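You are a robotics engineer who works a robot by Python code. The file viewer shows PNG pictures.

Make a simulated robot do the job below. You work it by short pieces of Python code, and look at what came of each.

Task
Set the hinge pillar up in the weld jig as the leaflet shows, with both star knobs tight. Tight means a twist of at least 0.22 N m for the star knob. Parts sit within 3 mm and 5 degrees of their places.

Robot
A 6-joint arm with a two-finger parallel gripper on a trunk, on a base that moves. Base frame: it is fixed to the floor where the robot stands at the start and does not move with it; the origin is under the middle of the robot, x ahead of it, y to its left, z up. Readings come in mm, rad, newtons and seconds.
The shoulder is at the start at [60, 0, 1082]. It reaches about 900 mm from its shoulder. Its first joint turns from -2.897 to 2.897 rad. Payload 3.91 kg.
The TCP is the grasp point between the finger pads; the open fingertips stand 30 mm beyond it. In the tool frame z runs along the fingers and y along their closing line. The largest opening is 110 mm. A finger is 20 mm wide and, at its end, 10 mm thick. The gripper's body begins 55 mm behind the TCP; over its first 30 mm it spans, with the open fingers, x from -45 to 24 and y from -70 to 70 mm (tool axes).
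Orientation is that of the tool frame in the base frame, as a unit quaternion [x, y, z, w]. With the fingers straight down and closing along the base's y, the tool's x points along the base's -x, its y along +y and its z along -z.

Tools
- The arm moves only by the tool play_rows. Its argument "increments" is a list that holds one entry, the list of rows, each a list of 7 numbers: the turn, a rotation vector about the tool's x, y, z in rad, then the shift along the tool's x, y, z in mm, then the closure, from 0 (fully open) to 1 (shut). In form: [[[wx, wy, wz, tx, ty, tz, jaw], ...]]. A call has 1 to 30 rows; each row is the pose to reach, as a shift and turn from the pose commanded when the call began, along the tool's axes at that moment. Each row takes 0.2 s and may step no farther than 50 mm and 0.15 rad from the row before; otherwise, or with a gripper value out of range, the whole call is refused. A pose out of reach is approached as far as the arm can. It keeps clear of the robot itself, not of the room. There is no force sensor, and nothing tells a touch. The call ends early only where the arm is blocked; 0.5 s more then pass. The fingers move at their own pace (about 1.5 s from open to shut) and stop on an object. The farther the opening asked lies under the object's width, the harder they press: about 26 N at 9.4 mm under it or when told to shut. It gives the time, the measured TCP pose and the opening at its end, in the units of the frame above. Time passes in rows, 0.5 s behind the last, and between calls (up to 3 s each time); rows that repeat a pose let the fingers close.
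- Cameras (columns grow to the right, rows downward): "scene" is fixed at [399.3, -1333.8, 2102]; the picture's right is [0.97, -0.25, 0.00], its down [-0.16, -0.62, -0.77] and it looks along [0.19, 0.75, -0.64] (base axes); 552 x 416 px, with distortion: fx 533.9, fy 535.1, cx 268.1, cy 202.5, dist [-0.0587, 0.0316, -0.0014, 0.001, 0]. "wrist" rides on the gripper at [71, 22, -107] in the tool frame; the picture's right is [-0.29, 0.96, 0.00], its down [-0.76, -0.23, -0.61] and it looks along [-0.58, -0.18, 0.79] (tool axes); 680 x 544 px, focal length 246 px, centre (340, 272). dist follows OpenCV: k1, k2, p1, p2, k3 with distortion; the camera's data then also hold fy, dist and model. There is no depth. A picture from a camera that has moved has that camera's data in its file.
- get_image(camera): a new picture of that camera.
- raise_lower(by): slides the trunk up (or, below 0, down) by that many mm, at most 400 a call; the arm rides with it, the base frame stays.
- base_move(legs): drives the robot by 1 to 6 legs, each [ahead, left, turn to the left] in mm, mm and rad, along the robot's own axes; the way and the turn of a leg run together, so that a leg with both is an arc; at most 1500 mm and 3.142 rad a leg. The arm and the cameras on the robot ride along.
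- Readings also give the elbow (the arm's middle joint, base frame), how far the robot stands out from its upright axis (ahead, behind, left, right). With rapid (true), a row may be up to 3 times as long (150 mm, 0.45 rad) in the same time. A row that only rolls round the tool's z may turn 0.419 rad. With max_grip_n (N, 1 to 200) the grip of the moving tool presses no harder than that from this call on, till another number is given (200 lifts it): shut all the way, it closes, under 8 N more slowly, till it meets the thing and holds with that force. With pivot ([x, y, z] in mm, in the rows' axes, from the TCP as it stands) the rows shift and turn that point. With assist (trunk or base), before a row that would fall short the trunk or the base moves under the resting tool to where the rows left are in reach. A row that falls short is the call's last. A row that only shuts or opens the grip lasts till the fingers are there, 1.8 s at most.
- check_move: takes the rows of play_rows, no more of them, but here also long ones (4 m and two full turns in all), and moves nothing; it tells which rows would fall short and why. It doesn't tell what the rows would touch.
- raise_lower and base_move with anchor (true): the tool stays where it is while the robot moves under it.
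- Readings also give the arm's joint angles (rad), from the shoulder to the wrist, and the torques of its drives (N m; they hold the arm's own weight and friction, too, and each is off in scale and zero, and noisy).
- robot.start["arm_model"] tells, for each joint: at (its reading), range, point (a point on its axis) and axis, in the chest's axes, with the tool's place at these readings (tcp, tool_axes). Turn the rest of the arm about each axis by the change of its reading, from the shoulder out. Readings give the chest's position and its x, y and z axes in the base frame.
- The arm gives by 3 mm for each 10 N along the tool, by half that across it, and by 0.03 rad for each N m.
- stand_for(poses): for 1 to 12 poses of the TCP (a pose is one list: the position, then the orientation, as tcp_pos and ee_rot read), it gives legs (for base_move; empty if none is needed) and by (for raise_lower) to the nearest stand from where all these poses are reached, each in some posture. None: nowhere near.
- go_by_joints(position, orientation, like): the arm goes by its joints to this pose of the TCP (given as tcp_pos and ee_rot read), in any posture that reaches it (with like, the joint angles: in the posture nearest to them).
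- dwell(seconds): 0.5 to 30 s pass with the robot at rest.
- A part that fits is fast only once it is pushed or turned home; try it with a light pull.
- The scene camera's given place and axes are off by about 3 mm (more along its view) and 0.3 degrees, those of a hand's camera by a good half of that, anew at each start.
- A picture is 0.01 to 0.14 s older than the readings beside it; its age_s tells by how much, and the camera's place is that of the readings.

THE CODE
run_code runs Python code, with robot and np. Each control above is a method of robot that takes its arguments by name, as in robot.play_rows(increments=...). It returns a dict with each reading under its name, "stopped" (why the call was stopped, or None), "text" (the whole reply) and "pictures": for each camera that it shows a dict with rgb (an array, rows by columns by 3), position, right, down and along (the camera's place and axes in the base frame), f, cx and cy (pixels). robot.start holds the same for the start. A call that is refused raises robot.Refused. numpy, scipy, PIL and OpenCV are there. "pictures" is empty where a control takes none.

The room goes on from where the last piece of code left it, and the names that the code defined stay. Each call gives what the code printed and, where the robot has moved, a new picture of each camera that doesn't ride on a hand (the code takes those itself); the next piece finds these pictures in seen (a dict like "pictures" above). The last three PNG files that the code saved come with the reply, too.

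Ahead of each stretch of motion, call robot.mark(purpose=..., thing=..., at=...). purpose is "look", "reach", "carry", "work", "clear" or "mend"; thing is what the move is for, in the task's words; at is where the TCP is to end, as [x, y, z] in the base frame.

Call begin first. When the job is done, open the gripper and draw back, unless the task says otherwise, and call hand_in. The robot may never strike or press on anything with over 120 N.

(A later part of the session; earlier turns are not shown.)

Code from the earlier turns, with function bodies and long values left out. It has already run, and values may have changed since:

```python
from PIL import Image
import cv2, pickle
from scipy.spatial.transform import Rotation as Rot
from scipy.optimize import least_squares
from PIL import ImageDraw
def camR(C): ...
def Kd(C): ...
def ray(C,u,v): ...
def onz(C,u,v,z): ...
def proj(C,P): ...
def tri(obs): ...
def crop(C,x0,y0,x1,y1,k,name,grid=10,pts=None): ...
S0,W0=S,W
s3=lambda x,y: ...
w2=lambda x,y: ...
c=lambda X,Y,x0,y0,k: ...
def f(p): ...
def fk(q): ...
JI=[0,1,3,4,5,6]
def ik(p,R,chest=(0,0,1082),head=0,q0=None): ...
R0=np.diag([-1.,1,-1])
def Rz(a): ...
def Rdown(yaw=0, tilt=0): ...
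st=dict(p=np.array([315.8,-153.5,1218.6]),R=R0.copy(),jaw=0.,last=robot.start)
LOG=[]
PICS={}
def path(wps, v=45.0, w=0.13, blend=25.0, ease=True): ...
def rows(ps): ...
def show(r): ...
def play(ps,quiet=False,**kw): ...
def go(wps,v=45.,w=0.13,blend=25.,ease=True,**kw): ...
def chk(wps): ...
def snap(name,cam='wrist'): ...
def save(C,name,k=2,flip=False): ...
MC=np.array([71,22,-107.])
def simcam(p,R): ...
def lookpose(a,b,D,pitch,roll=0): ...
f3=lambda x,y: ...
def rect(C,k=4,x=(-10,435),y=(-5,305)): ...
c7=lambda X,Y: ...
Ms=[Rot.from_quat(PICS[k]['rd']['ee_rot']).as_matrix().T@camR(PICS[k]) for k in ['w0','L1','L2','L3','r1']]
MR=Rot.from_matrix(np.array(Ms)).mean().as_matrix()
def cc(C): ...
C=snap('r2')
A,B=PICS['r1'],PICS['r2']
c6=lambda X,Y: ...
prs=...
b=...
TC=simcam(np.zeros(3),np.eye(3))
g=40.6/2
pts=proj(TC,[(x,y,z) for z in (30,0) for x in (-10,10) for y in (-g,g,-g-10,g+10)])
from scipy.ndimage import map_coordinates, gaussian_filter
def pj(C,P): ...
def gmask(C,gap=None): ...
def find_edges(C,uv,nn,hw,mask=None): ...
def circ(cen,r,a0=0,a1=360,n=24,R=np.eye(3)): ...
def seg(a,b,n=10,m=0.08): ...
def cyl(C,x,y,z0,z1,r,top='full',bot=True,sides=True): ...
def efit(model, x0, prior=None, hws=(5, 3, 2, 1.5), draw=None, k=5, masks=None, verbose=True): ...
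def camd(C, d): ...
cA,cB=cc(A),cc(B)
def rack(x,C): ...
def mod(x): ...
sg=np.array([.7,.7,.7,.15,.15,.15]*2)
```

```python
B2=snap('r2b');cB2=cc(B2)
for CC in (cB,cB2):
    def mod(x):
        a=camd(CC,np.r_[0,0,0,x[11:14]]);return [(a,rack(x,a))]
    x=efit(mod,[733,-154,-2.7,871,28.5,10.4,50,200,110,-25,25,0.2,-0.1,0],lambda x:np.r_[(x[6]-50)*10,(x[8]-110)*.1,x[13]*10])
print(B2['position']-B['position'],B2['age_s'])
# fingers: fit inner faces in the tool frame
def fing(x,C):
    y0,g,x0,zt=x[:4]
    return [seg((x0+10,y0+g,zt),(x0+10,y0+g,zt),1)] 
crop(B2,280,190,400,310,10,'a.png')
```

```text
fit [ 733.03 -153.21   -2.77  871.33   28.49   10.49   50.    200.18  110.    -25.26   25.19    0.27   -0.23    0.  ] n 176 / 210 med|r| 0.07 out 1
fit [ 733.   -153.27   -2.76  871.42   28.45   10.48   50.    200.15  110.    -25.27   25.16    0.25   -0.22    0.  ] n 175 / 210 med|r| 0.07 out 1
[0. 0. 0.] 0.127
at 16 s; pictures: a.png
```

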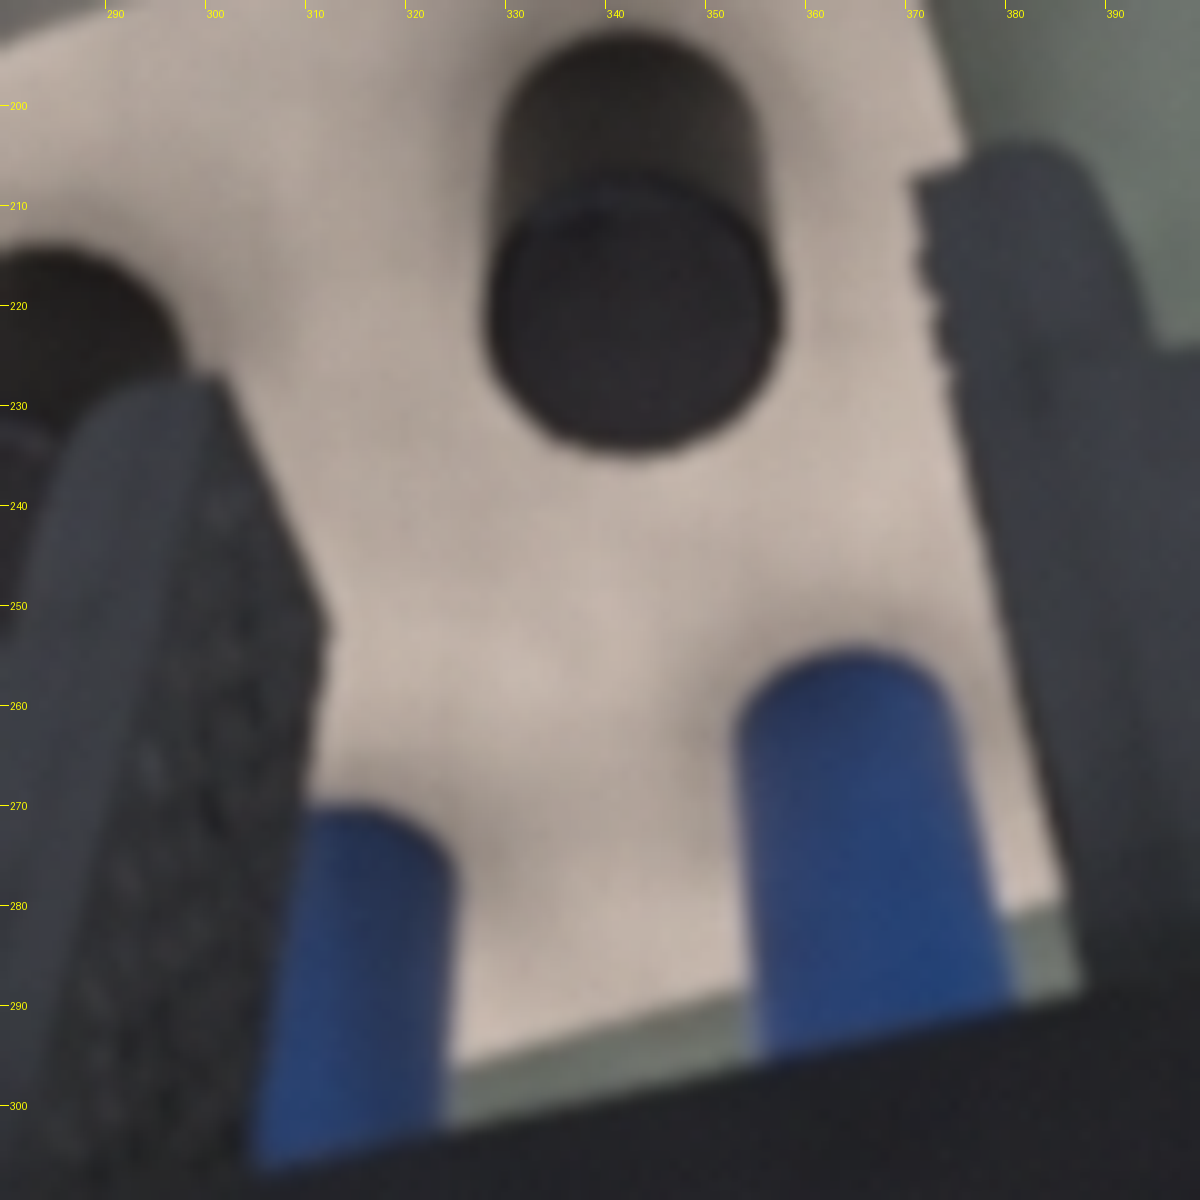

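```python
def toolof(a):
    R=np.array([a['right'],a['down'],a['along']]).T@MR.T;return a['position']-R@MC,R
J=lambda gap:1-gap/110.
a=camd(cB2,np.r_[0,0,0,x[11:14]]);p,R=toolof(a)
err=p+R@[0.5,0.7,20]-(st['p']+st['R']@[0,0,20]);print(err)
g=np.array([733.0,-153.25,907.5])-err
YAW=-2.5;RD=Rdown(YAW)
robot.mark(purpose='reach',thing='rest pin',at=g.tolist())
ps=path([(g+[0,0,28],RD,J(33),15),(g,RD,J(33),15)])
play(ps+[(g,RD,1.)])
C=snap('g1');crop(C,170,140,410,320,6,'a.png')
```

```text
[0.07 1.29 0.14]
t 17.9 tcp [733.7, -155.5, 908.9] d [ 0.77 -0.96  1.54] drot [ 0.34 -0.01 -0.02] gap 20.8 stopped None
   q [0.466, 0.806, 0.0, 1.471, 0.005, 0.866, -0.426] tau [0.15, -18.45, -0.65, -4.37, -0.01, -0.02, 0.03] chest [248.4, 59.3, 1081.3]
at 18 s; pictures: scene, a.png
```

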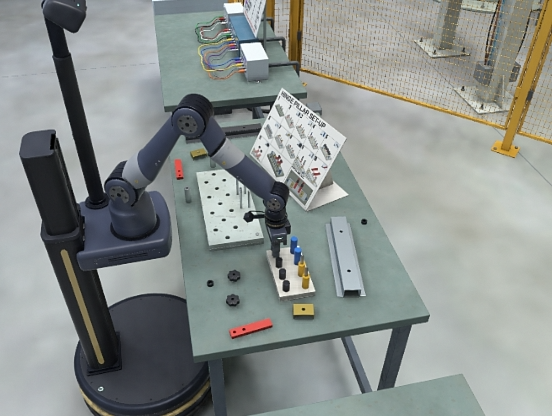

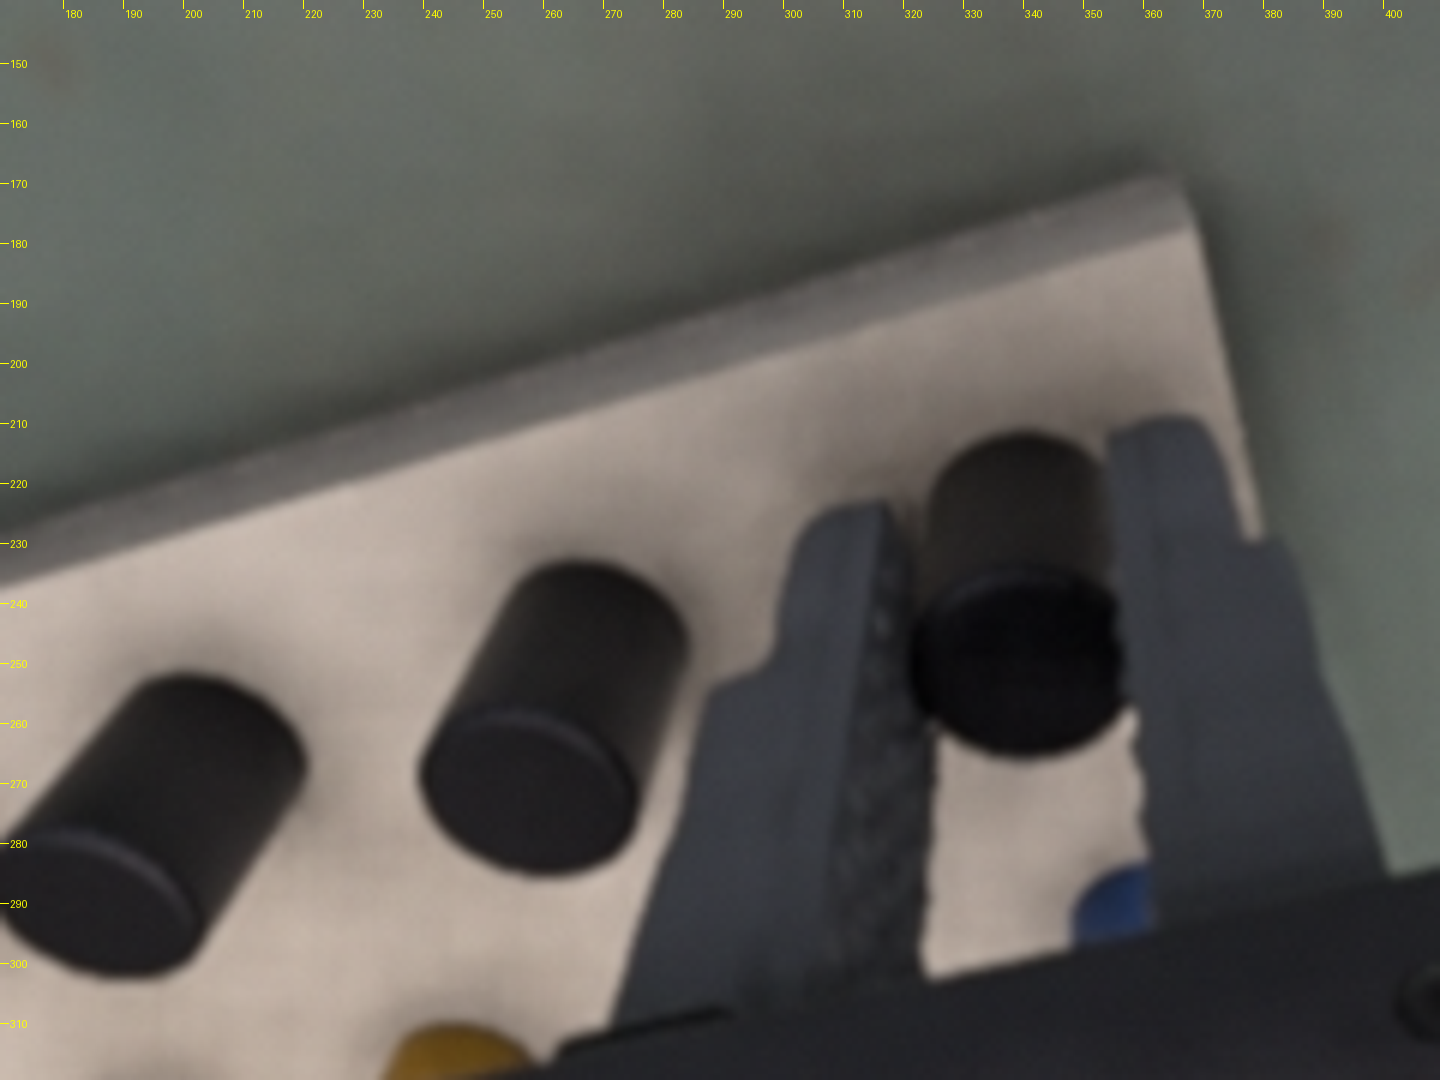

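```python
RK=np.array([733.0,-153.25,-2.76,871.4,28.45,10.48,50,200.15,110,-25.26,25.17])
def rackn(C,idx):
    cx,cy,yaw,zt,h,r,pit,L,Wd,ox,oy=RK;Q=Rz(yaw);o=np.array([cx,cy,0]);Ls=[]
    for i in idx:
        p=o+Q@[0,-i*pit,0];Ls+=cyl(C,p[0],p[1],zt,zt+h,r,top='far')
    cs=[o+Q@[ox+a,oy+b,zt] for a,b in[(0,0),(0,-L),(Wd,-L),(Wd,0)]]
    return Ls+[seg(cs[0],cs[1],30,.03),seg(cs[0],cs[3],14),seg(cs[1],cs[1]+.25*(cs[2]-cs[1]),6)]
def locate(C,fn,draw=None,hws=(5,3,2,1.5),x0=None):
    c0=cc(C)
    def mod(x):
        a=camd(c0,x);return [(a,fn(a))]
    x=efit(mod,np.zeros(6) if x0 is None else x0,lambda x:x/np.array([3,3,3,.5,.5,.5])*.3,draw=draw,hws=hws)
    a=camd(c0,x);C['true']=a;p,R=toolof(a);print('  tool true-cmd',p-C['cmd'][0]);return a
for k,idx in [('r1',range(4)),('r2',range(4)),('g1',[1,2,3])]: locate(PICS[k],lambda a:rackn(a,idx))
a=PICS['g1']['true']
x=efit(lambda x:[(a,cyl(a,x[0],x[1],x[2],x[2]+28.45,10.48,top='far',sides=False))],[733,-153.25,871.4],lambda x:(x[2]-871.4)*5,masks=[gmask(a,22)],draw='a.png')
p,R=toolof(a);print('pin foot in tool',R.T@(x-p))
tA,tB=PICS['r1']['true'],PICS['r2']['true']
for n,a_,b_ in prs: print(n,tri([(tA,*a_),(tB,*b_)]))
```

```text
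fit [ 0.42  1.48 -0.75  0.24 -0.19  0.03] n 195 / 210 med|r| 0.09 out 0
  tool true-cmd [ 0.8   1.95 -0.63]
fit [ 0.    0.04 -0.06  0.24 -0.23 -0.  ] n 176 / 210 med|r| 0.07 out 1
  tool true-cmd [0.43 0.48 0.09]
fit [ 1.44  0.73  0.23  0.14  0.15 -0.12] n 143 / 170 med|r| 0.11 out 0
  tool true-cmd [ 1.1   0.84 -0.01]
fit [ 732.8  -152.7   871.41] n 18 / 28 med|r| 0.06 out 0
pin foot in tool [ 1.17  0.86 35.94]
rackc1 (array([ 710.49, -126.71,  864.77]), [0.18, 0.24])
rackc2 (array([ 699.65, -326.25,  871.49]), [0.02, 0.03])
plate (array([716.56, -70.25, 870.88]), [0.03, 0.04])
bolt (array([698.22, -51.19, 878.35]), [0.17, 0.24])
b1 (array([ 733.07, -153.19,  898.92]), [0.06, 0.07])
b3 (array([ 728.13, -254.01,  898.67]), [0.06, 0.07])
y2 (array([ 754.91, -385.34,  867.43]), [0.29, 0.35])
red (array([ 654.29, -404.64,  864.81]), [0.1, 0.13])
leaf (array([908.94,  52.84, 848.21]), [0.1, 0.13])
at 18 s; pictures: a.png
```

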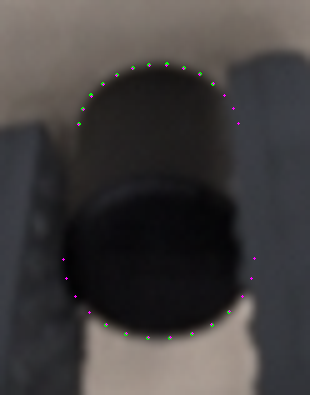

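```python
off=np.array([733,-153.25,900])-onz(S0,*c7(564,302),903);print(off)
c8=lambda X,Y:c(X,Y,160,110,8)
hs={'m+2':(430,514),'m+1':(456,628),'m0':(481,749),'m-1':(510,879),'m-2':(541,1020),'f+':(371,578),'f+.':(393,696),'f-.':(418,823),'f-':(445,959),'r+':(514,560),'r+.':(542,678),'r-.':(572,803),'r-':(604,938)}
HS={k:onz(S0,*c8(*v),881)+off for k,v in hs.items()}
for k in HS:print(k,HS[k])
g=st['p'].copy();h=HS['r+']
robot.mark(purpose='carry',thing='rest pin',at=[h[0],h[1],914])
go([(g+[0,0,32],RD,1,14),(g+[0,0,75],RD,1,30),((610,40,985),RD,1),((h[0],h[1],970),RD,1)],blend=25)
C=snap('j1');save(C,'w.png',2)
```

```text
[ 9.79 -0.49 -3.  ]
m+2 [612.27 317.03 878.  ]
m+1 [608.92 226.38 878.  ]
m0 [604.45 136.86 878.  ]
m-1 [600.85  47.03 878.  ]
m-2 [597.01 -43.47 878.  ]
f+ [576.69 273.97 878.  ]
f+. [572.32 183.97 878.  ]
f-. [568.47  93.54 878.  ]
f- [564.7    3.45 878.  ]
r+ [644.67 271.08 878.  ]
r+. [640.62 180.07 878.  ]
r-. [636.75  90.16 878.  ]
r- [632.67  -0.16 878.  ]
t 22.2 tcp [644.4, 270.8, 970.3] d [-0.27 -0.28  0.3 ] drot [ 0.    0.11 -0.14] gap 20.8 stopped None
   q [-0.559, 0.525, 0.0, 1.731, 0.002, 0.883, 0.6] tau [0.4, -14.88, -0.64, -4.68, 0.05, -0.09, 0.0] chest [246.0, 60.8, 1081.1]
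at 22 s; pictures: scene, w.png
```

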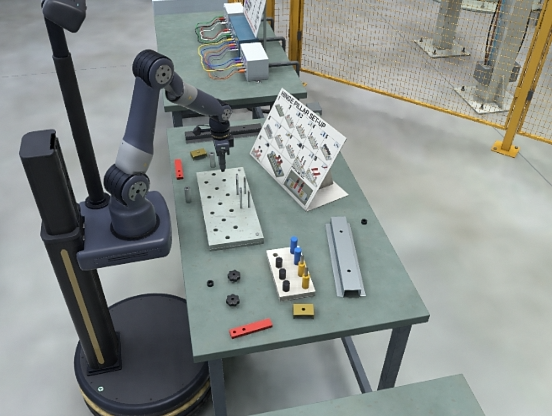

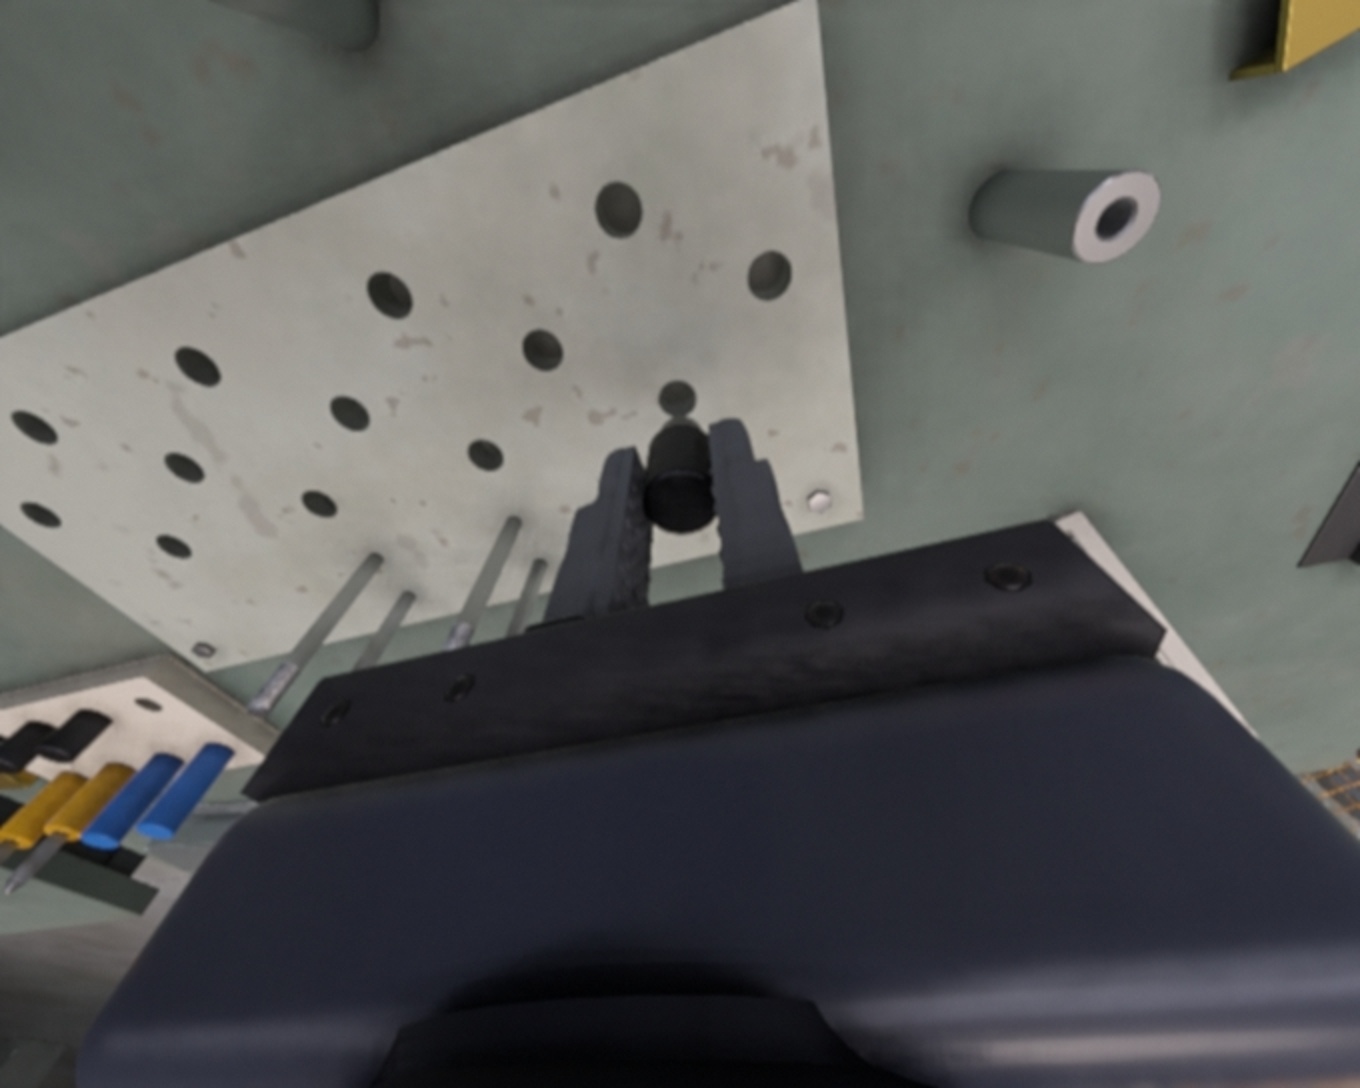

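```python
C=PICS['j1'];c0=cc(C)
HK={'m+2':(0,2),'m+1':(0,1),'m0':(0,0),'m-1':(0,-1),'m-2':(0,-2),'f+':(-1,1.5),'f+.':(-1,.5),'f-.':(-1,-.5),'f-':(-1,-1.5),'r+':(1,1.5),'r+.':(1,.5),'r-.':(1,-.5),'r-':(1,-1.5)}
ob={'m+2':(769,275),'m+1':(543,350),'m0':(349,413),'m-1':(184,467),'m-2':(41,515),'f+':(618,210),'f+.':(390,295),'f-.':(197,366),'f-':(35,427),'r+':(677,398),'r+.':(485,455),'r-.':(319,503),'r-':(174,546)}
def jp(x,u,v,w=0): return np.array([x[0],x[1],x[2]])+Rz(x[3])@[u,v,w]
r=least_squares(lambda x:np.concatenate([pj(c0,jp(x,HK[k][0]*x[4],HK[k][1]*90))[0]-w2(*ob[k]) for k in ob]),[604,137,878,-2.4,33]);print(r.x,abs(r.fun).max())
def jigm(x,keys,edges=True):
    L=[circ(jp(x,HK[k][0]*x[4],HK[k][1]*90),x[5],n=20) for k in keys]
    if edges:
        a,b,hl=x[6:9];cs=[jp(x,*p) for p in[(a,-hl),(a,hl),(b,hl),(b,-hl)]]
        L+=[seg(cs[0],cs[1],30,.02),seg(cs[1],cs[2],14),seg(cs[3],cs[0],14)]
    return L
for p_ in [(818,-1),(863,518),(205,672)]: print(Rz(-r.x[3])@(onz(c0,*w2(*p_),r.x[2])-r.x[:3]))
def mod(x):
    a=camd(c0,np.r_[0,0,0,x[9:11],0]);return [(a,jigm(x,HK))]
x=efit(mod,[*r.x,7.5,-69,120,204,0,0],draw='a.png',hws=(6,4,2,1.5),k=3)
xj=x
crop(C,300,180,390,280,12,'b.png')
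```

```text
[605.95 136.15 877.07  -2.65  33.94] 0.42897905813896386
[-63.17 205.49   0.  ]
[118.03 204.78   0.  ]
[ 118.47 -205.9     0.  ]
fit [ 6.06e+02  1.36e+02  8.78e+02 -2.65e+00  3.39e+01  7.65e+00  1.97e+11 -4.83e+10 -3.64e+10 -8.95e-02 -3.33e-02] n 259 / 318 med|r| 0.16 out 0
at 22 s; pictures: a.png, b.png
```

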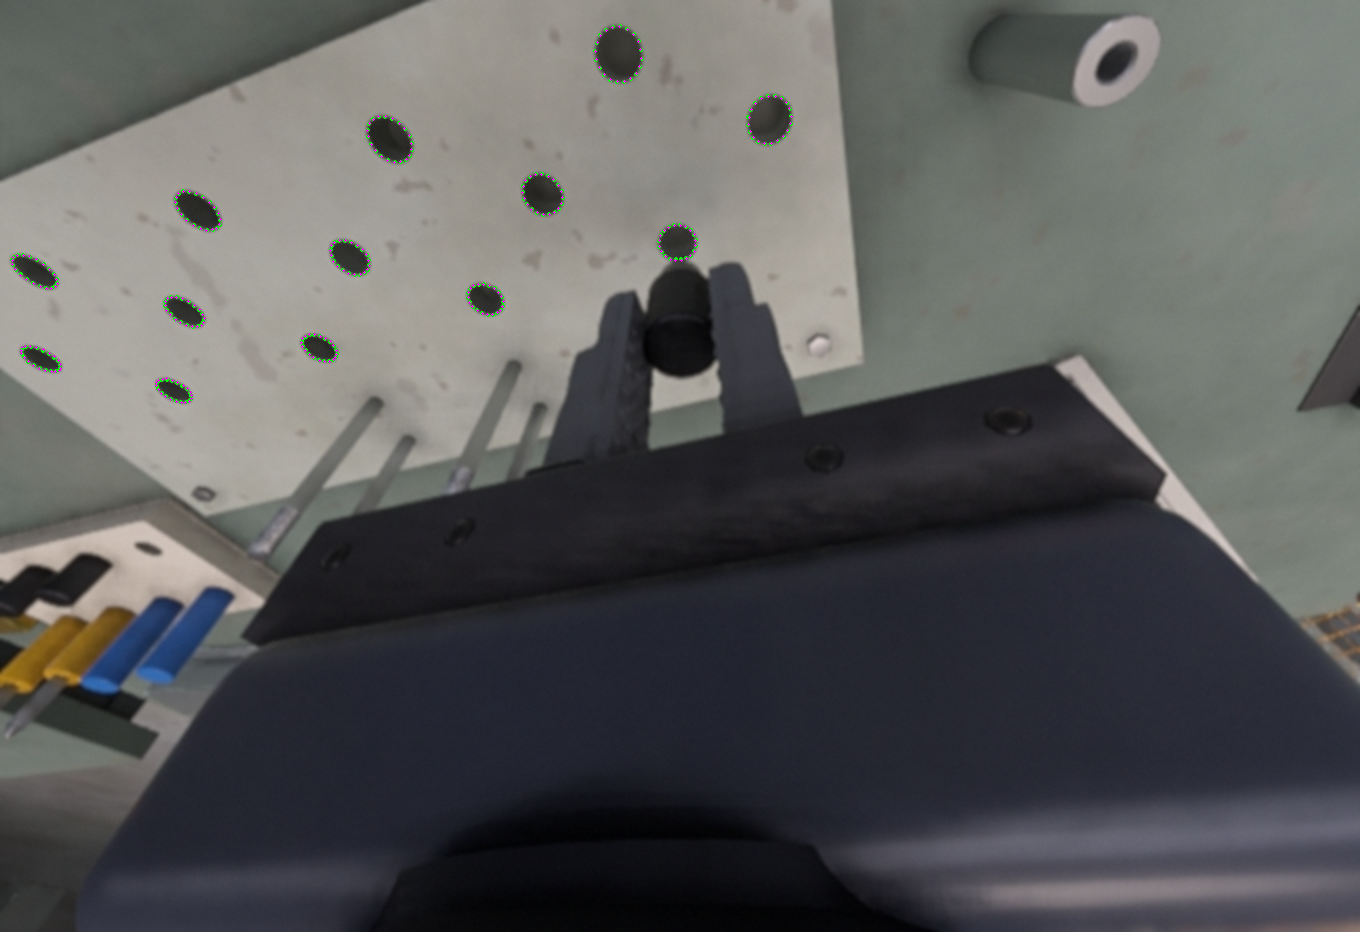

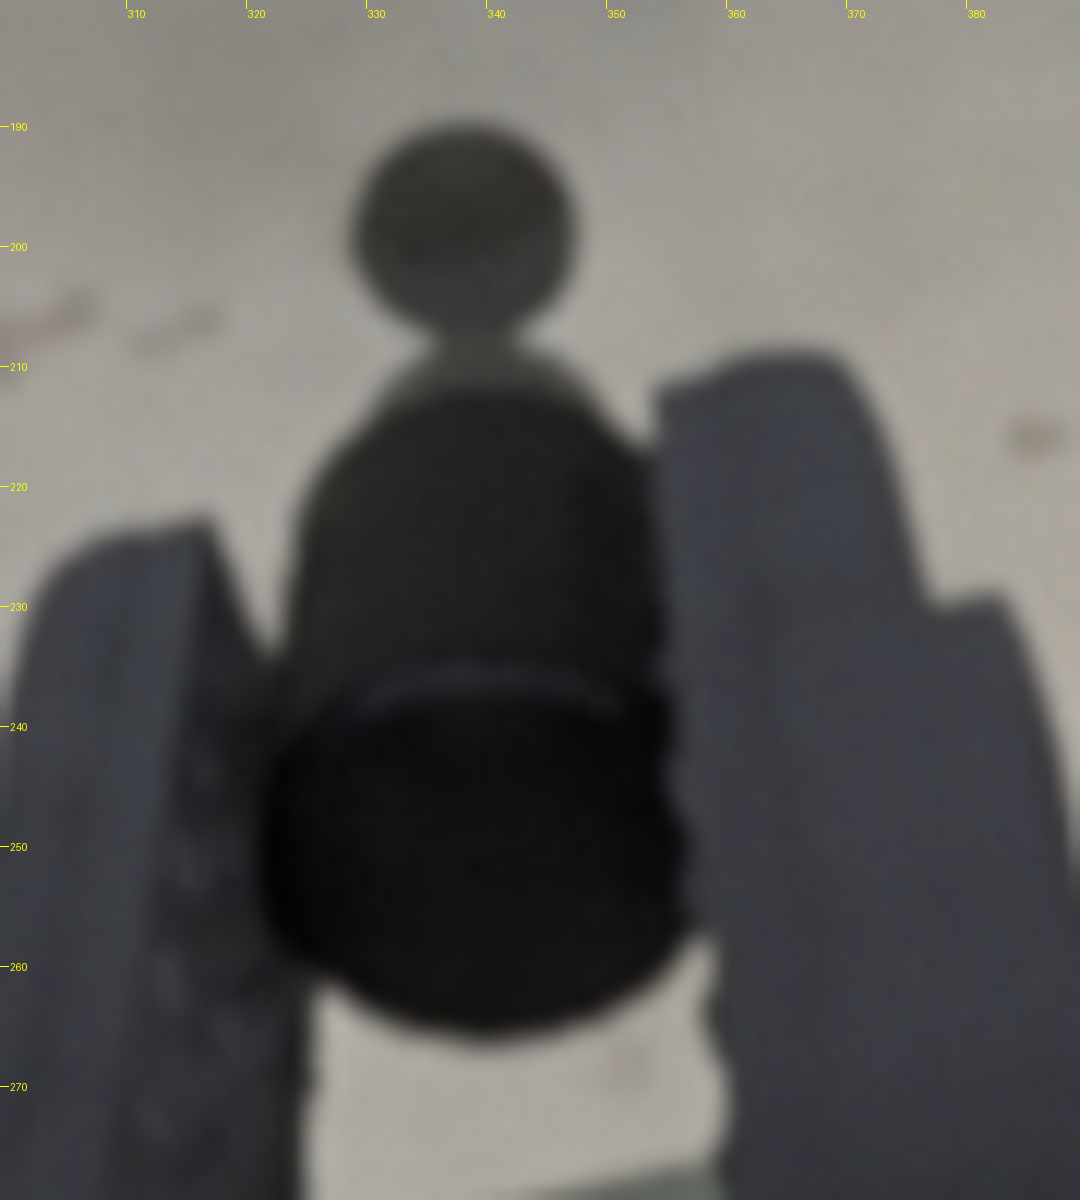

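```python
import inspect
_ls=least_squares
def least_squares(f,x,**kw):
    if kw.get('x_scale')=='jac': kw['x_scale']=1.0
    return _ls(f,x,**kw)
x=efit(mod,[*xj[:6],-63,118,205,0,0],hws=(4,2,1.5))
JG=x[:9].copy()
def locjig(C,keys,draw=None,edges=True): return locate(C,lambda a:jigm(JG,keys,edges),draw)
a=locjig(C,HK)
def handcam(C):
    # camera in a hand frame: origin TCP, z up (= -tool z), x = -tool x, y = tool y
    D=dict(C);D.update(simcam(np.zeros(3),R0));return camd(D,np.zeros(6))
def bodymask(C): return gmask(C,C['rd']['finger_gap']+1)
for k in('g1','j1'):
    H=handcam(PICS[k])
    xp=efit(lambda x:[(H,cyl(H,x[0],x[1],x[2],x[2]+28.45,10.48,top='far',sides=False))],[-1.2,.86,-35.9],lambda x:(x[2]+35.94)*5,masks=[bodymask(H)])
xs=efit(lambda x:[(H,[circ((xp[0],xp[1],x[0]),x[1],120,210,12)])],[-50,7],masks=[bodymask(H)],draw='a.png',k=12,hws=(1.5,1.2))
```

```text
fit [  606.18   135.88   877.68    -2.65    33.92     7.65   -64.86 -1413.78  -316.47    -0.09    -0.03] n 281 / 318 med|r| 0.15 out 0
fit [-0.04 -0.02  0.04 -0.08 -0.04  0.01] n 273 / 318 med|r| 0.15 out 0
  tool true-cmd [ 0.03 -0.17  0.12]
fit [ -1.21   0.89 -35.93] n 17 / 28 med|r| 0.03 out 0
fit [ -1.09   0.87 -35.94] n 15 / 28 med|r| 0.05 out 1
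fit [-48.23   7.42] n 9 / 12 med|r| 0.12 out 0
at 22 s; pictures: a.png
```

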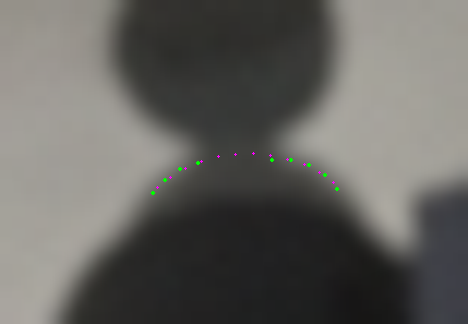

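```python
x=efit(mod,[*xj[:6],-63,118,205,0,0],lambda x:x[7]-118,hws=(4,2,1.5));JG=x[:9].copy()
a=locjig(C,HK)
def hole(k): return jp(JG,HK[k][0]*JG[4],HK[k][1]*90)
def delta(a,pt_hand,target):
    p,R=toolof(a);return np.array(target)-(p+R@R0.T@np.array(pt_hand))
pin=xp.copy()
d=delta(a,pin,hole('r+')+[0,0,21]);print(d)
go([(st['p']+d,RD,1)],v=15)
C=snap('j2');a=locjig(C,[k for k in HK if k!='r+']);print(delta(a,pin,hole('r+')));crop(C,280,170,400,280,10,'b.png',pts=pj(a,circ(hole('r+'),7.65)[0]))
```

```text
fit [605.95 136.   877.43  -2.66  33.94   7.65 -64.89 118.   204.97  -0.04   0.04] n 304 / 318 med|r| 0.15 out 0
fit [-0.   -0.   -0.   -0.04  0.04  0.  ] n 304 / 318 med|r| 0.15 out 0
  tool true-cmd [-0.08 -0.08 -0.03]
[  2.6   -2.61 -35.6 ]
t 23.4 tcp [647.5, 267.7, 934.0] d [ 0.23 -0.77 -0.4 ] drot [ 0.    0.11 -0.14] gap 20.8 stopped None
   q [-0.548, 0.604, 0.0, 1.752, 0.002, 0.785, 0.59] tau [0.03, -15.44, -0.68, -4.57, -0.03, -0.04, 0.06] chest [246.1, 60.9, 1081.1]
fit [-0.   -1.51  0.29 -0.03  0.02  0.02] n 236 / 298 med|r| 0.16 out 0
  tool true-cmd [-0.03 -1.54  0.28]
[ -0.06   1.45 -21.31]
at 23 s; pictures: scene, b.png
```

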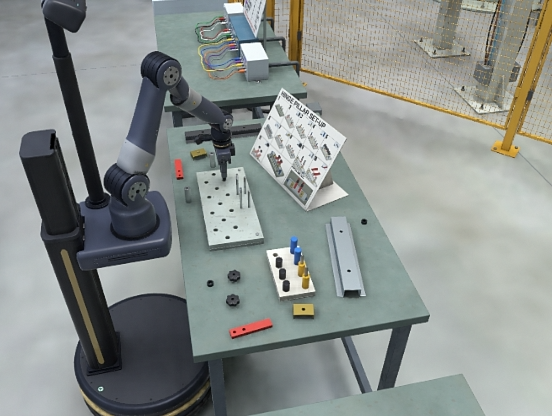

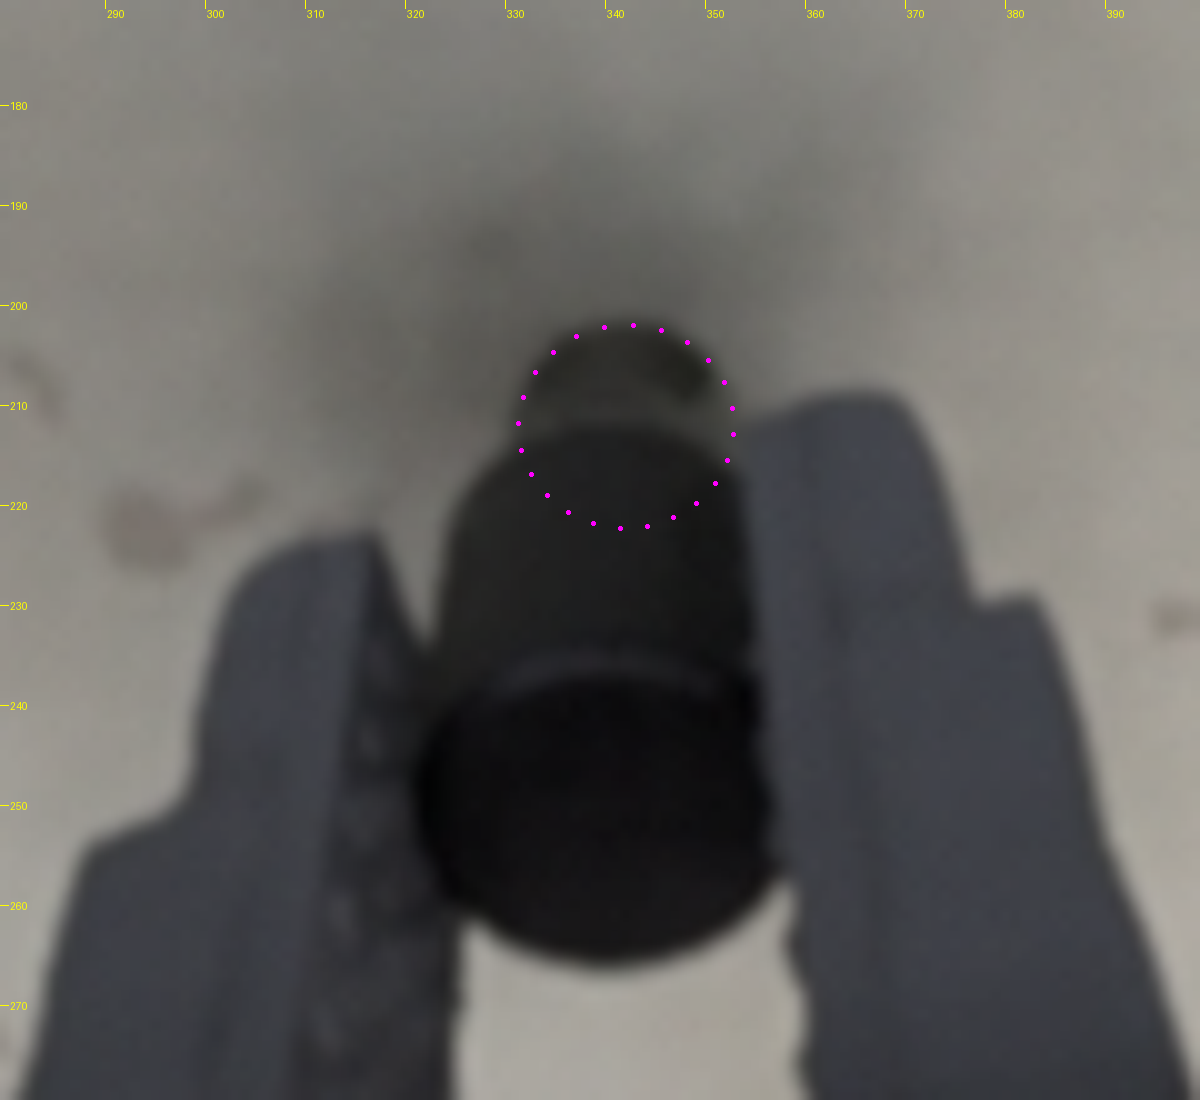

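```python
d=delta(a,pin,hole('r+'))
p0=st['p'].copy()
play([(p0+[d[0],d[1],-3],RD,1),(p0+[d[0],d[1],-6],RD,1),(p0+[d[0],d[1],-9],RD,1),(p0+[d[0],d[1],-12],RD,1)])
def inhand(C,x0,h=28.45,r=10.48,draw=None):
    H=handcam(C)
    return efit(lambda x:[(H,cyl(H,x[0],x[1],x[2],x[2]+h,r,top='far',sides=False))],x0,lambda x:(x[2]-x0[2])*5,masks=[bodymask(H)],draw=draw,hws=(3,2,1.5))
C=snap('j3');a=locjig(C,[k for k in HK if k!='r+']);print(delta(a,pin,hole('r+')));inhand(C,pin);crop(C,280,170,400,280,10,'b.png',pts=pj(a,circ(hole('r+'),7.65)[0]))
```

```text
t 24.5 tcp [646.9, 269.2, 923.2] d [-0.31 -0.71  0.8 ] drot [ 0.    0.23 -0.14] gap 20.8 stopped None
   q [-0.552, 0.632, 0.0, 1.754, 0.002, 0.756, 0.592] tau [0.85, -15.47, -0.6, -4.64, -0.03, -0.13, -0.01] chest [246.0, 60.9, 1081.1]
fit [-0.05 -1.24  0.33 -0.03  0.01  0.03] n 230 / 298 med|r| 0.18 out 1
  tool true-cmd [-0.05 -1.26  0.34]
[ 0.01 -0.28 -9.37]
fit [ -1.17   0.82 -35.93] n 14 / 28 med|r| 0.14 out 1
at 25 s; pictures: scene, b.png
```

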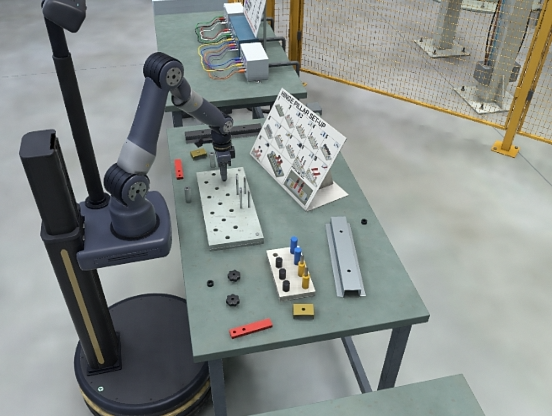

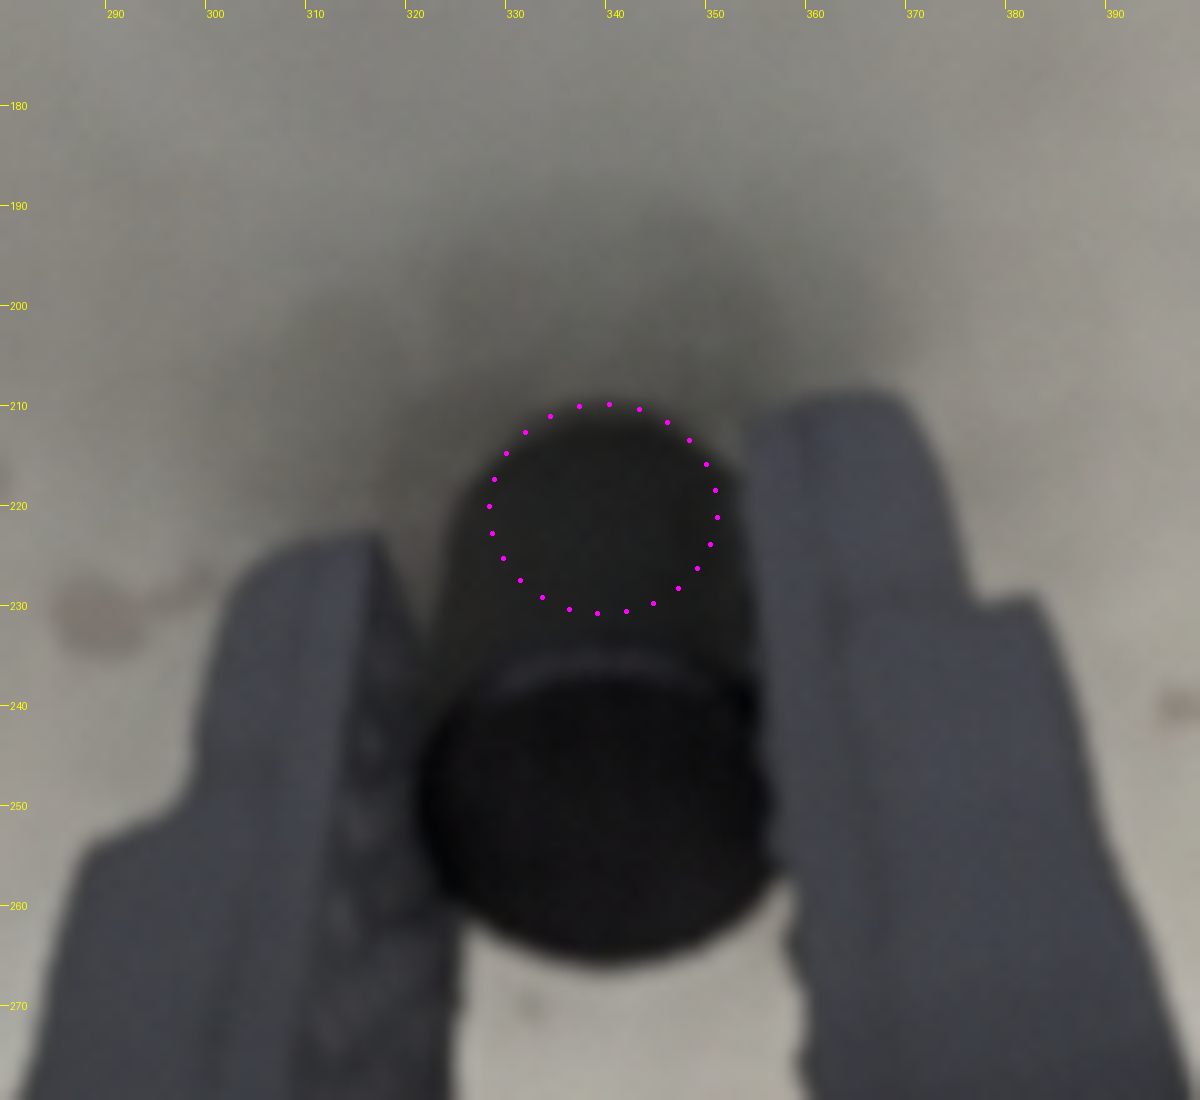

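```python
p0=st['p'].copy()
play([(p0+[0,-.1,-z],RD,1) for z in (4,8,10.5,12)])
C=snap('j4');a=locjig(C,[k for k in HK if k!='r+']);print(delta(a,pin,hole('r+')));inhand(C,pin);crop(C,280,170,400,280,10,'b.png',pts=pj(a,circ(hole('r+'),10.5)[0]))
```

```text
t 25.5 tcp [647.3, 268.0, 914.5] d [ 0.09 -1.81  4.1 ] drot [ 0.12  0.11 -0.14] gap 20.8 stopped None
   q [-0.552, 0.653, 0.0, 1.756, 0.003, 0.733, 0.592] tau [0.8, -11.73, -0.61, -2.36, -0.1, -0.51, -0.02] chest [245.5, 60.5, 1081.4]
fit [ 0.06 -1.03  4.02 -0.02  0.03 -0.01] n 227 / 298 med|r| 0.19 out 3
  tool true-cmd [-0.01 -1.08  3.99]
[-0.01 -0.36 -1.02]
fit [ -1.14   0.84 -35.93] n 17 / 28 med|r| 0.06 out 0
at 26 s; pictures: scene, b.png
```

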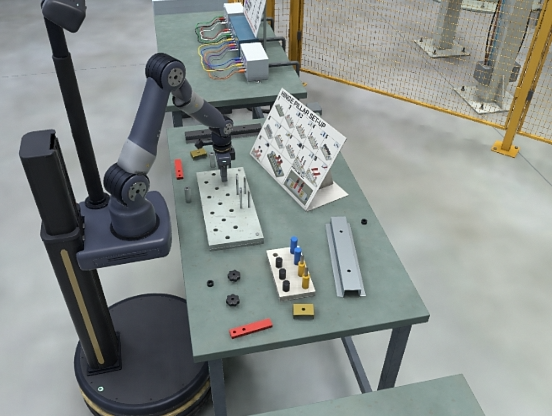

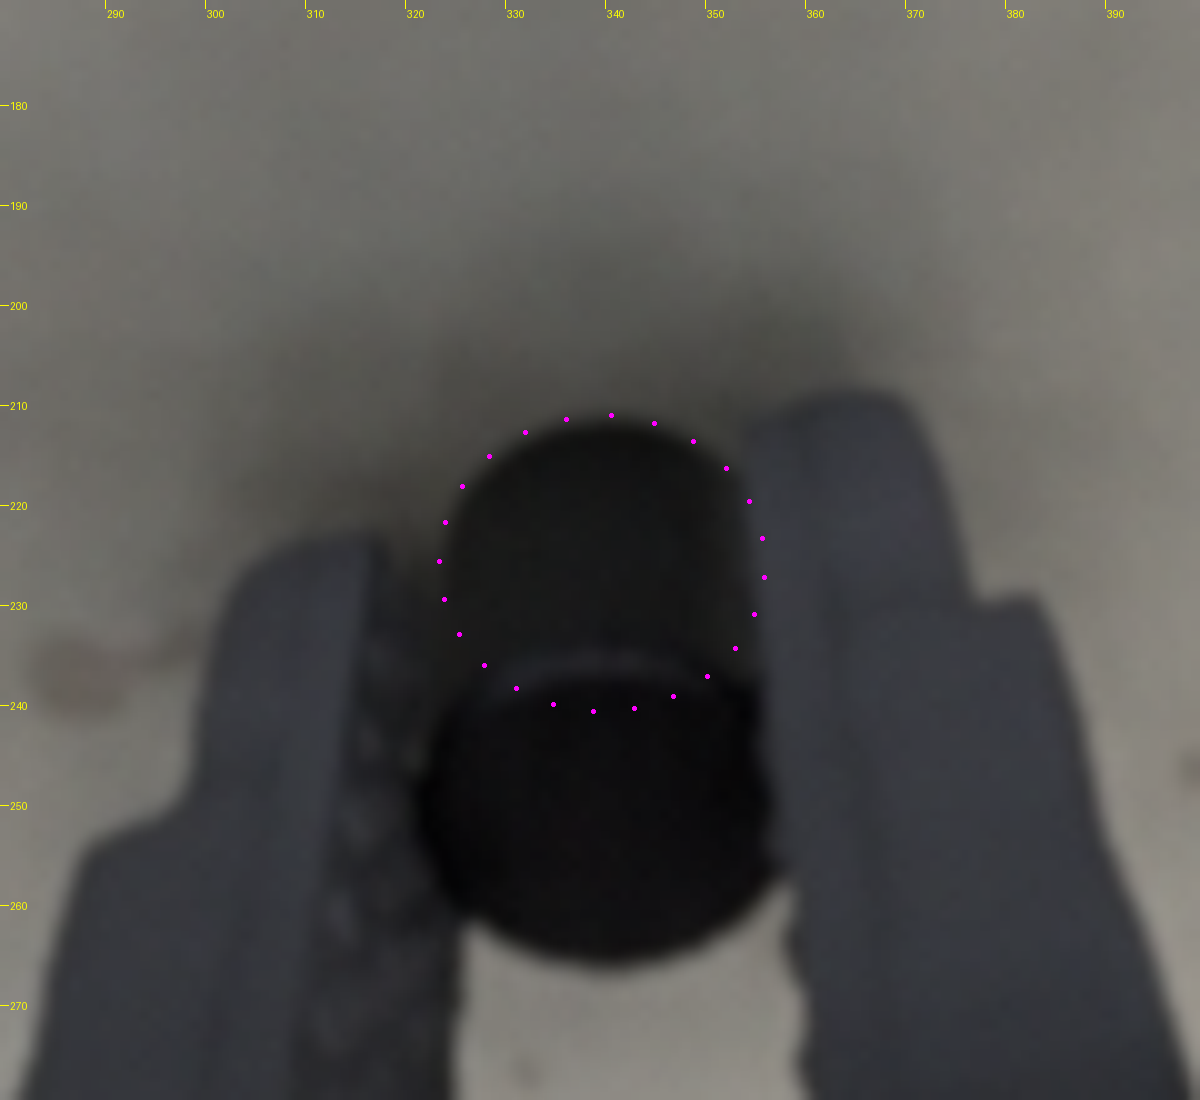

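```python
robot.mark(purpose='work',thing='rest pin',at=(st['p']+[0,0,3]).tolist())
p0=st['p'].copy()
play([(p0+[0,0,-z],RD,1) for z in (2.5,5)])
C=snap('j5');a=locjig(C,[k for k in HK if k!='r+']);print(delta(a,pin,hole('r+')));inhand(C,pin);
```

```text
t 26.2 tcp [647.3, 268.0, 914.4] d [ 0.09 -1.81  9.  ] drot [ 0.11 -0.   -0.14] gap 21.4 stopped None
   q [-0.552, 0.654, 0.0, 1.754, 0.002, 0.731, 0.592] tau [0.07, -5.89, -0.59, -0.69, -0.2, -0.89, 0.06] chest [246.1, 61.4, 1081.9]
fit [-0.03 -6.14  7.92  1.9  -0.06  0.07] n 73 / 298 med|r| 0.32 out 7
  tool true-cmd [ 0.12 -2.48  7.22]
[-0.2  -0.17  0.7 ]
fit [ -1.13   0.86 -35.93] n 18 / 28 med|r| 0.06 out 0
at 26 s; pictures: scene
```

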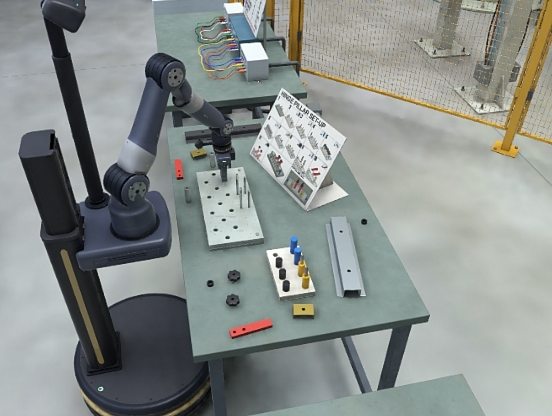

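```python
def locate(C,fn,draw=None,hws=(5,3,2,1.5),x0=None):
    c0=cc(C)
    if x0 is None:
        x0=np.zeros(6);dz=C['rd']['tcp_pos'][2]-C['cmd'][0][2]
        if abs(dz)>2:x0[2]=dz
    def mod(x):
        a=camd(c0,x);return [(a,fn(a))]
    x=efit(mod,x0,lambda x:(x-x0)/np.array([3,3,3,.3,.3,.3])*.3,draw=draw,hws=hws)
    a=camd(c0,x);C['true']=a;p,R=toolof(a);print('  tool true-cmd',p-C['cmd'][0]);return a
a=locjig(C,[k for k in HK if k!='r+']);print(delta(a,pin,hole('r+')))
def rp(i,row=0): return np.array([RK[0],RK[1],RK[3]])+Rz(RK[2])@[row*ROW,-i*50,0]
ROW=60
p0=st['p'].copy();seat=p0+[0,0,8.3]
robot.mark(purpose='clear',thing='rest pin',at=(seat+[0,0,50]).tolist())
play([(seat,RD,1),(seat,RD,J(33))],quiet=True)
t=rp(1)+[0,0,28.5+30+10]
robot.mark(purpose='reach',thing='rest pin',at=(rp(1)+[0,0,36]).tolist())
go([(seat+[0,0,55],RD,J(33),25),((612,60,985),RD),(t+[0,0,35],RD),(t,RD,None,18)],blend=30)
C=snap('r3');a=locate(C,lambda a:rackn(a,[1,2,3]),draw='a.png');print(delta(a,(-.3,.86,-36),rp(1)))
```

```text
fit [-0.12 -1.22  8.94  0.05 -0.03  0.01] n 227 / 298 med|r| 0.17 out 3
  tool true-cmd [-0.06 -1.12  8.95]
[ 0.01 -0.37 -0.98]
t 31.5 tcp [732.0, -202.6, 940.7] d [1.41 0.59 0.8 ] drot [ 0.11 -0.   -0.14] gap 32.9 stopped None
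   q [0.55, 0.791, 0.0, 1.375, 0.002, 0.976, -0.508] tau [0.26, -18.43, -0.65, -4.75, -0.01, -0.1, -0.01] chest [247.7, 58.7, 1082.0]
fit [ 1.73  2.41  0.2   0.08 -0.14 -0.09] n 159 / 170 med|r| 0.09 out 0
  tool true-cmd [1.94 2.44 0.33]
[ -1.77  -3.36 -32.84]
at 31 s; pictures: scene, a.png
```

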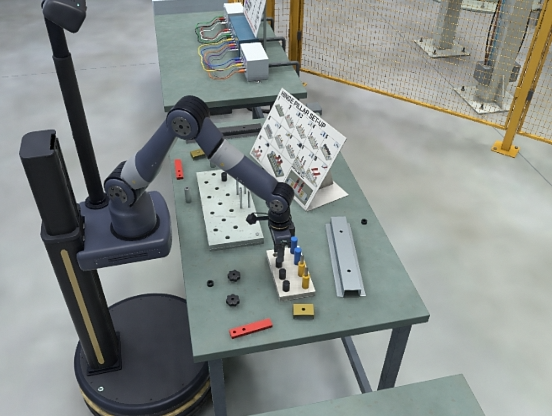

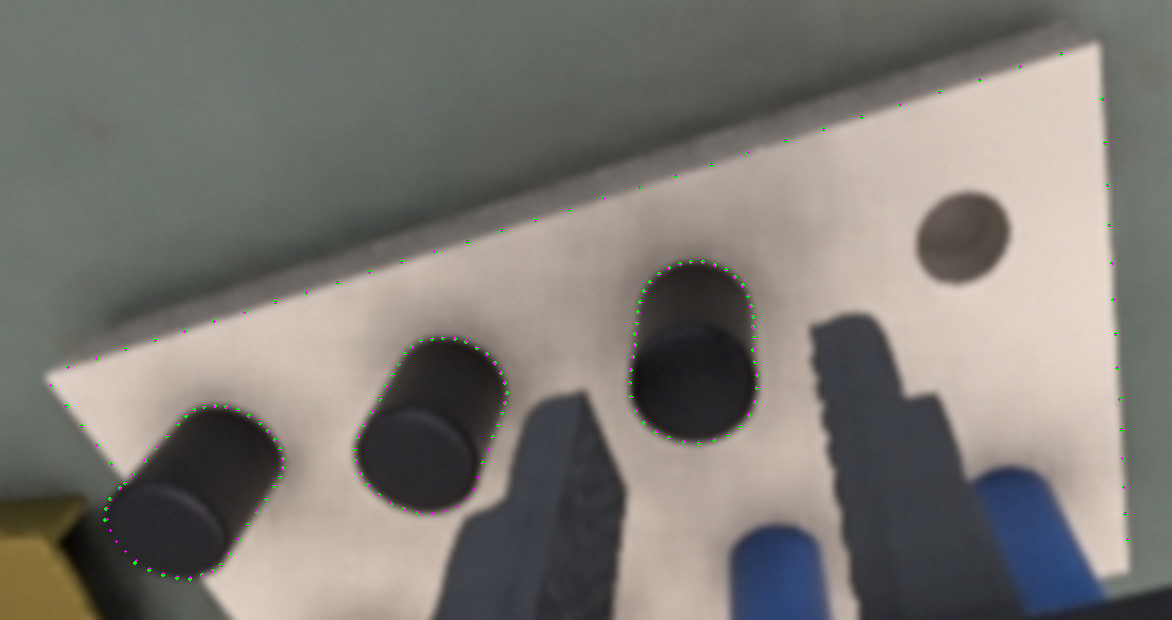

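```python
np.set_printoptions(precision=2,suppress=True,linewidth=170)
for p,R,j,r in LOG[1:]:
    q,_=ik(p,R,(246.5,60,1081.6),-0.003,r['joint angles'])
    print(p,((np.array(r['joint angles'])-q)[JI]*1000).round(1),r['robot x, y, heading'],r['chest axes'][0],r['chest axes'][2],np.array(r['tcp_pos'])-p)
```

```text
[ 895.95  161.74 1103.3 ] [  6.6   0.8  -2.7  17.7   2.1 -22.9] [247.6, 55.9, -0.003] [1.0, -0.0029, -0.0008] [0.0008, 0.0006, 1.0] [ 1.75 -2.04  0.9 ]
[ 722. -153. 1010.] [ 3.3 -1.7  3.8  7.3 -5.6 -6.2] [247.6, 55.9, -0.003] [1.0, -0.0029, -0.0007] [0.0007, 0.0, 1.0] [-0.6 -0.6 -0.2]
[ 729.55 -155.27  950.  ] [ 4.3 -0.2 -0.8  7.3  3.5 -7.2] [247.6, 55.9, -0.003] [1.0, -0.0028, -0.0008] [0.0008, -0.0001, 1.0] [ 0.35 -0.13  1.8 ]
[ 732.93 -154.54  907.36] [ 3.8 -2.8 -3.4  5.3  7.7 -4.7] [247.6, 55.9, -0.003] [1.0, -0.0028, -0.0008] [0.0008, -0.0001, 1.0] [ 0.77 -0.96  1.54]
[644.67 271.08 970.  ] [ 3.  -4.8  3.9  2.2 -1.9 -2.8] [247.6, 55.9, -0.003] [1.0, -0.0028, -0.0005] [0.0005, 0.0009, 1.0] [-0.27 -0.28  0.3 ]
[647.27 268.47 934.4 ] [ 5.  -3.3  4.7  2.2 -2.1 -3.8] [247.6, 55.9, -0.003] [1.0, -0.0028, -0.0006] [0.0006, 0.001, 1.0] [ 0.23 -0.77 -0.4 ]
[647.21 269.91 922.4 ] [ 4.2 -3.7  3.7  2.2  0.2 -5. ] [247.5, 55.9, -0.003] [1.0, -0.0028, -0.0006] [0.0006, 0.001, 1.0] [-0.31 -0.71  0.8 ]
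[647.21 269.81 910.4 ] [  4.  -10.5   1.5   3.2   9.3  -4.8] [247.5, 55.8, -0.003] [1.0, -0.0029, -0.0001] [0.0001, 0.0007, 1.0] [ 0.09 -1.81  4.1 ]
[647.21 269.81 905.4 ] [  4.  -21.3  -1.9   2.2  20.4  -4.8] [247.5, 55.9, -0.003] [1.0, -0.0028, 0.0005] [-0.0005, 0.0005, 1.0] [ 0.09 -1.81  9.  ]
[647.21 269.81 913.7 ] [ 1.  -6.8  4.5  0.2  0.5  2.2] [247.6, 55.9, -0.003] [1.0, -0.0029, -0.0006] [0.0006, 0.001, 1.0] [-0.51 -0.11  1.4 ]
[ 730.59 -203.19  939.9 ] [-1.6 -1.1 -0.9  2.3  2.6  2.7] [247.6, 55.9, -0.003] [1.0, -0.0028, -0.0008] [0.0008, -0.0002, 1.0] [1.41 0.59 0.8 ]
at 31 s; pictures: none, as the robot has not moved
```

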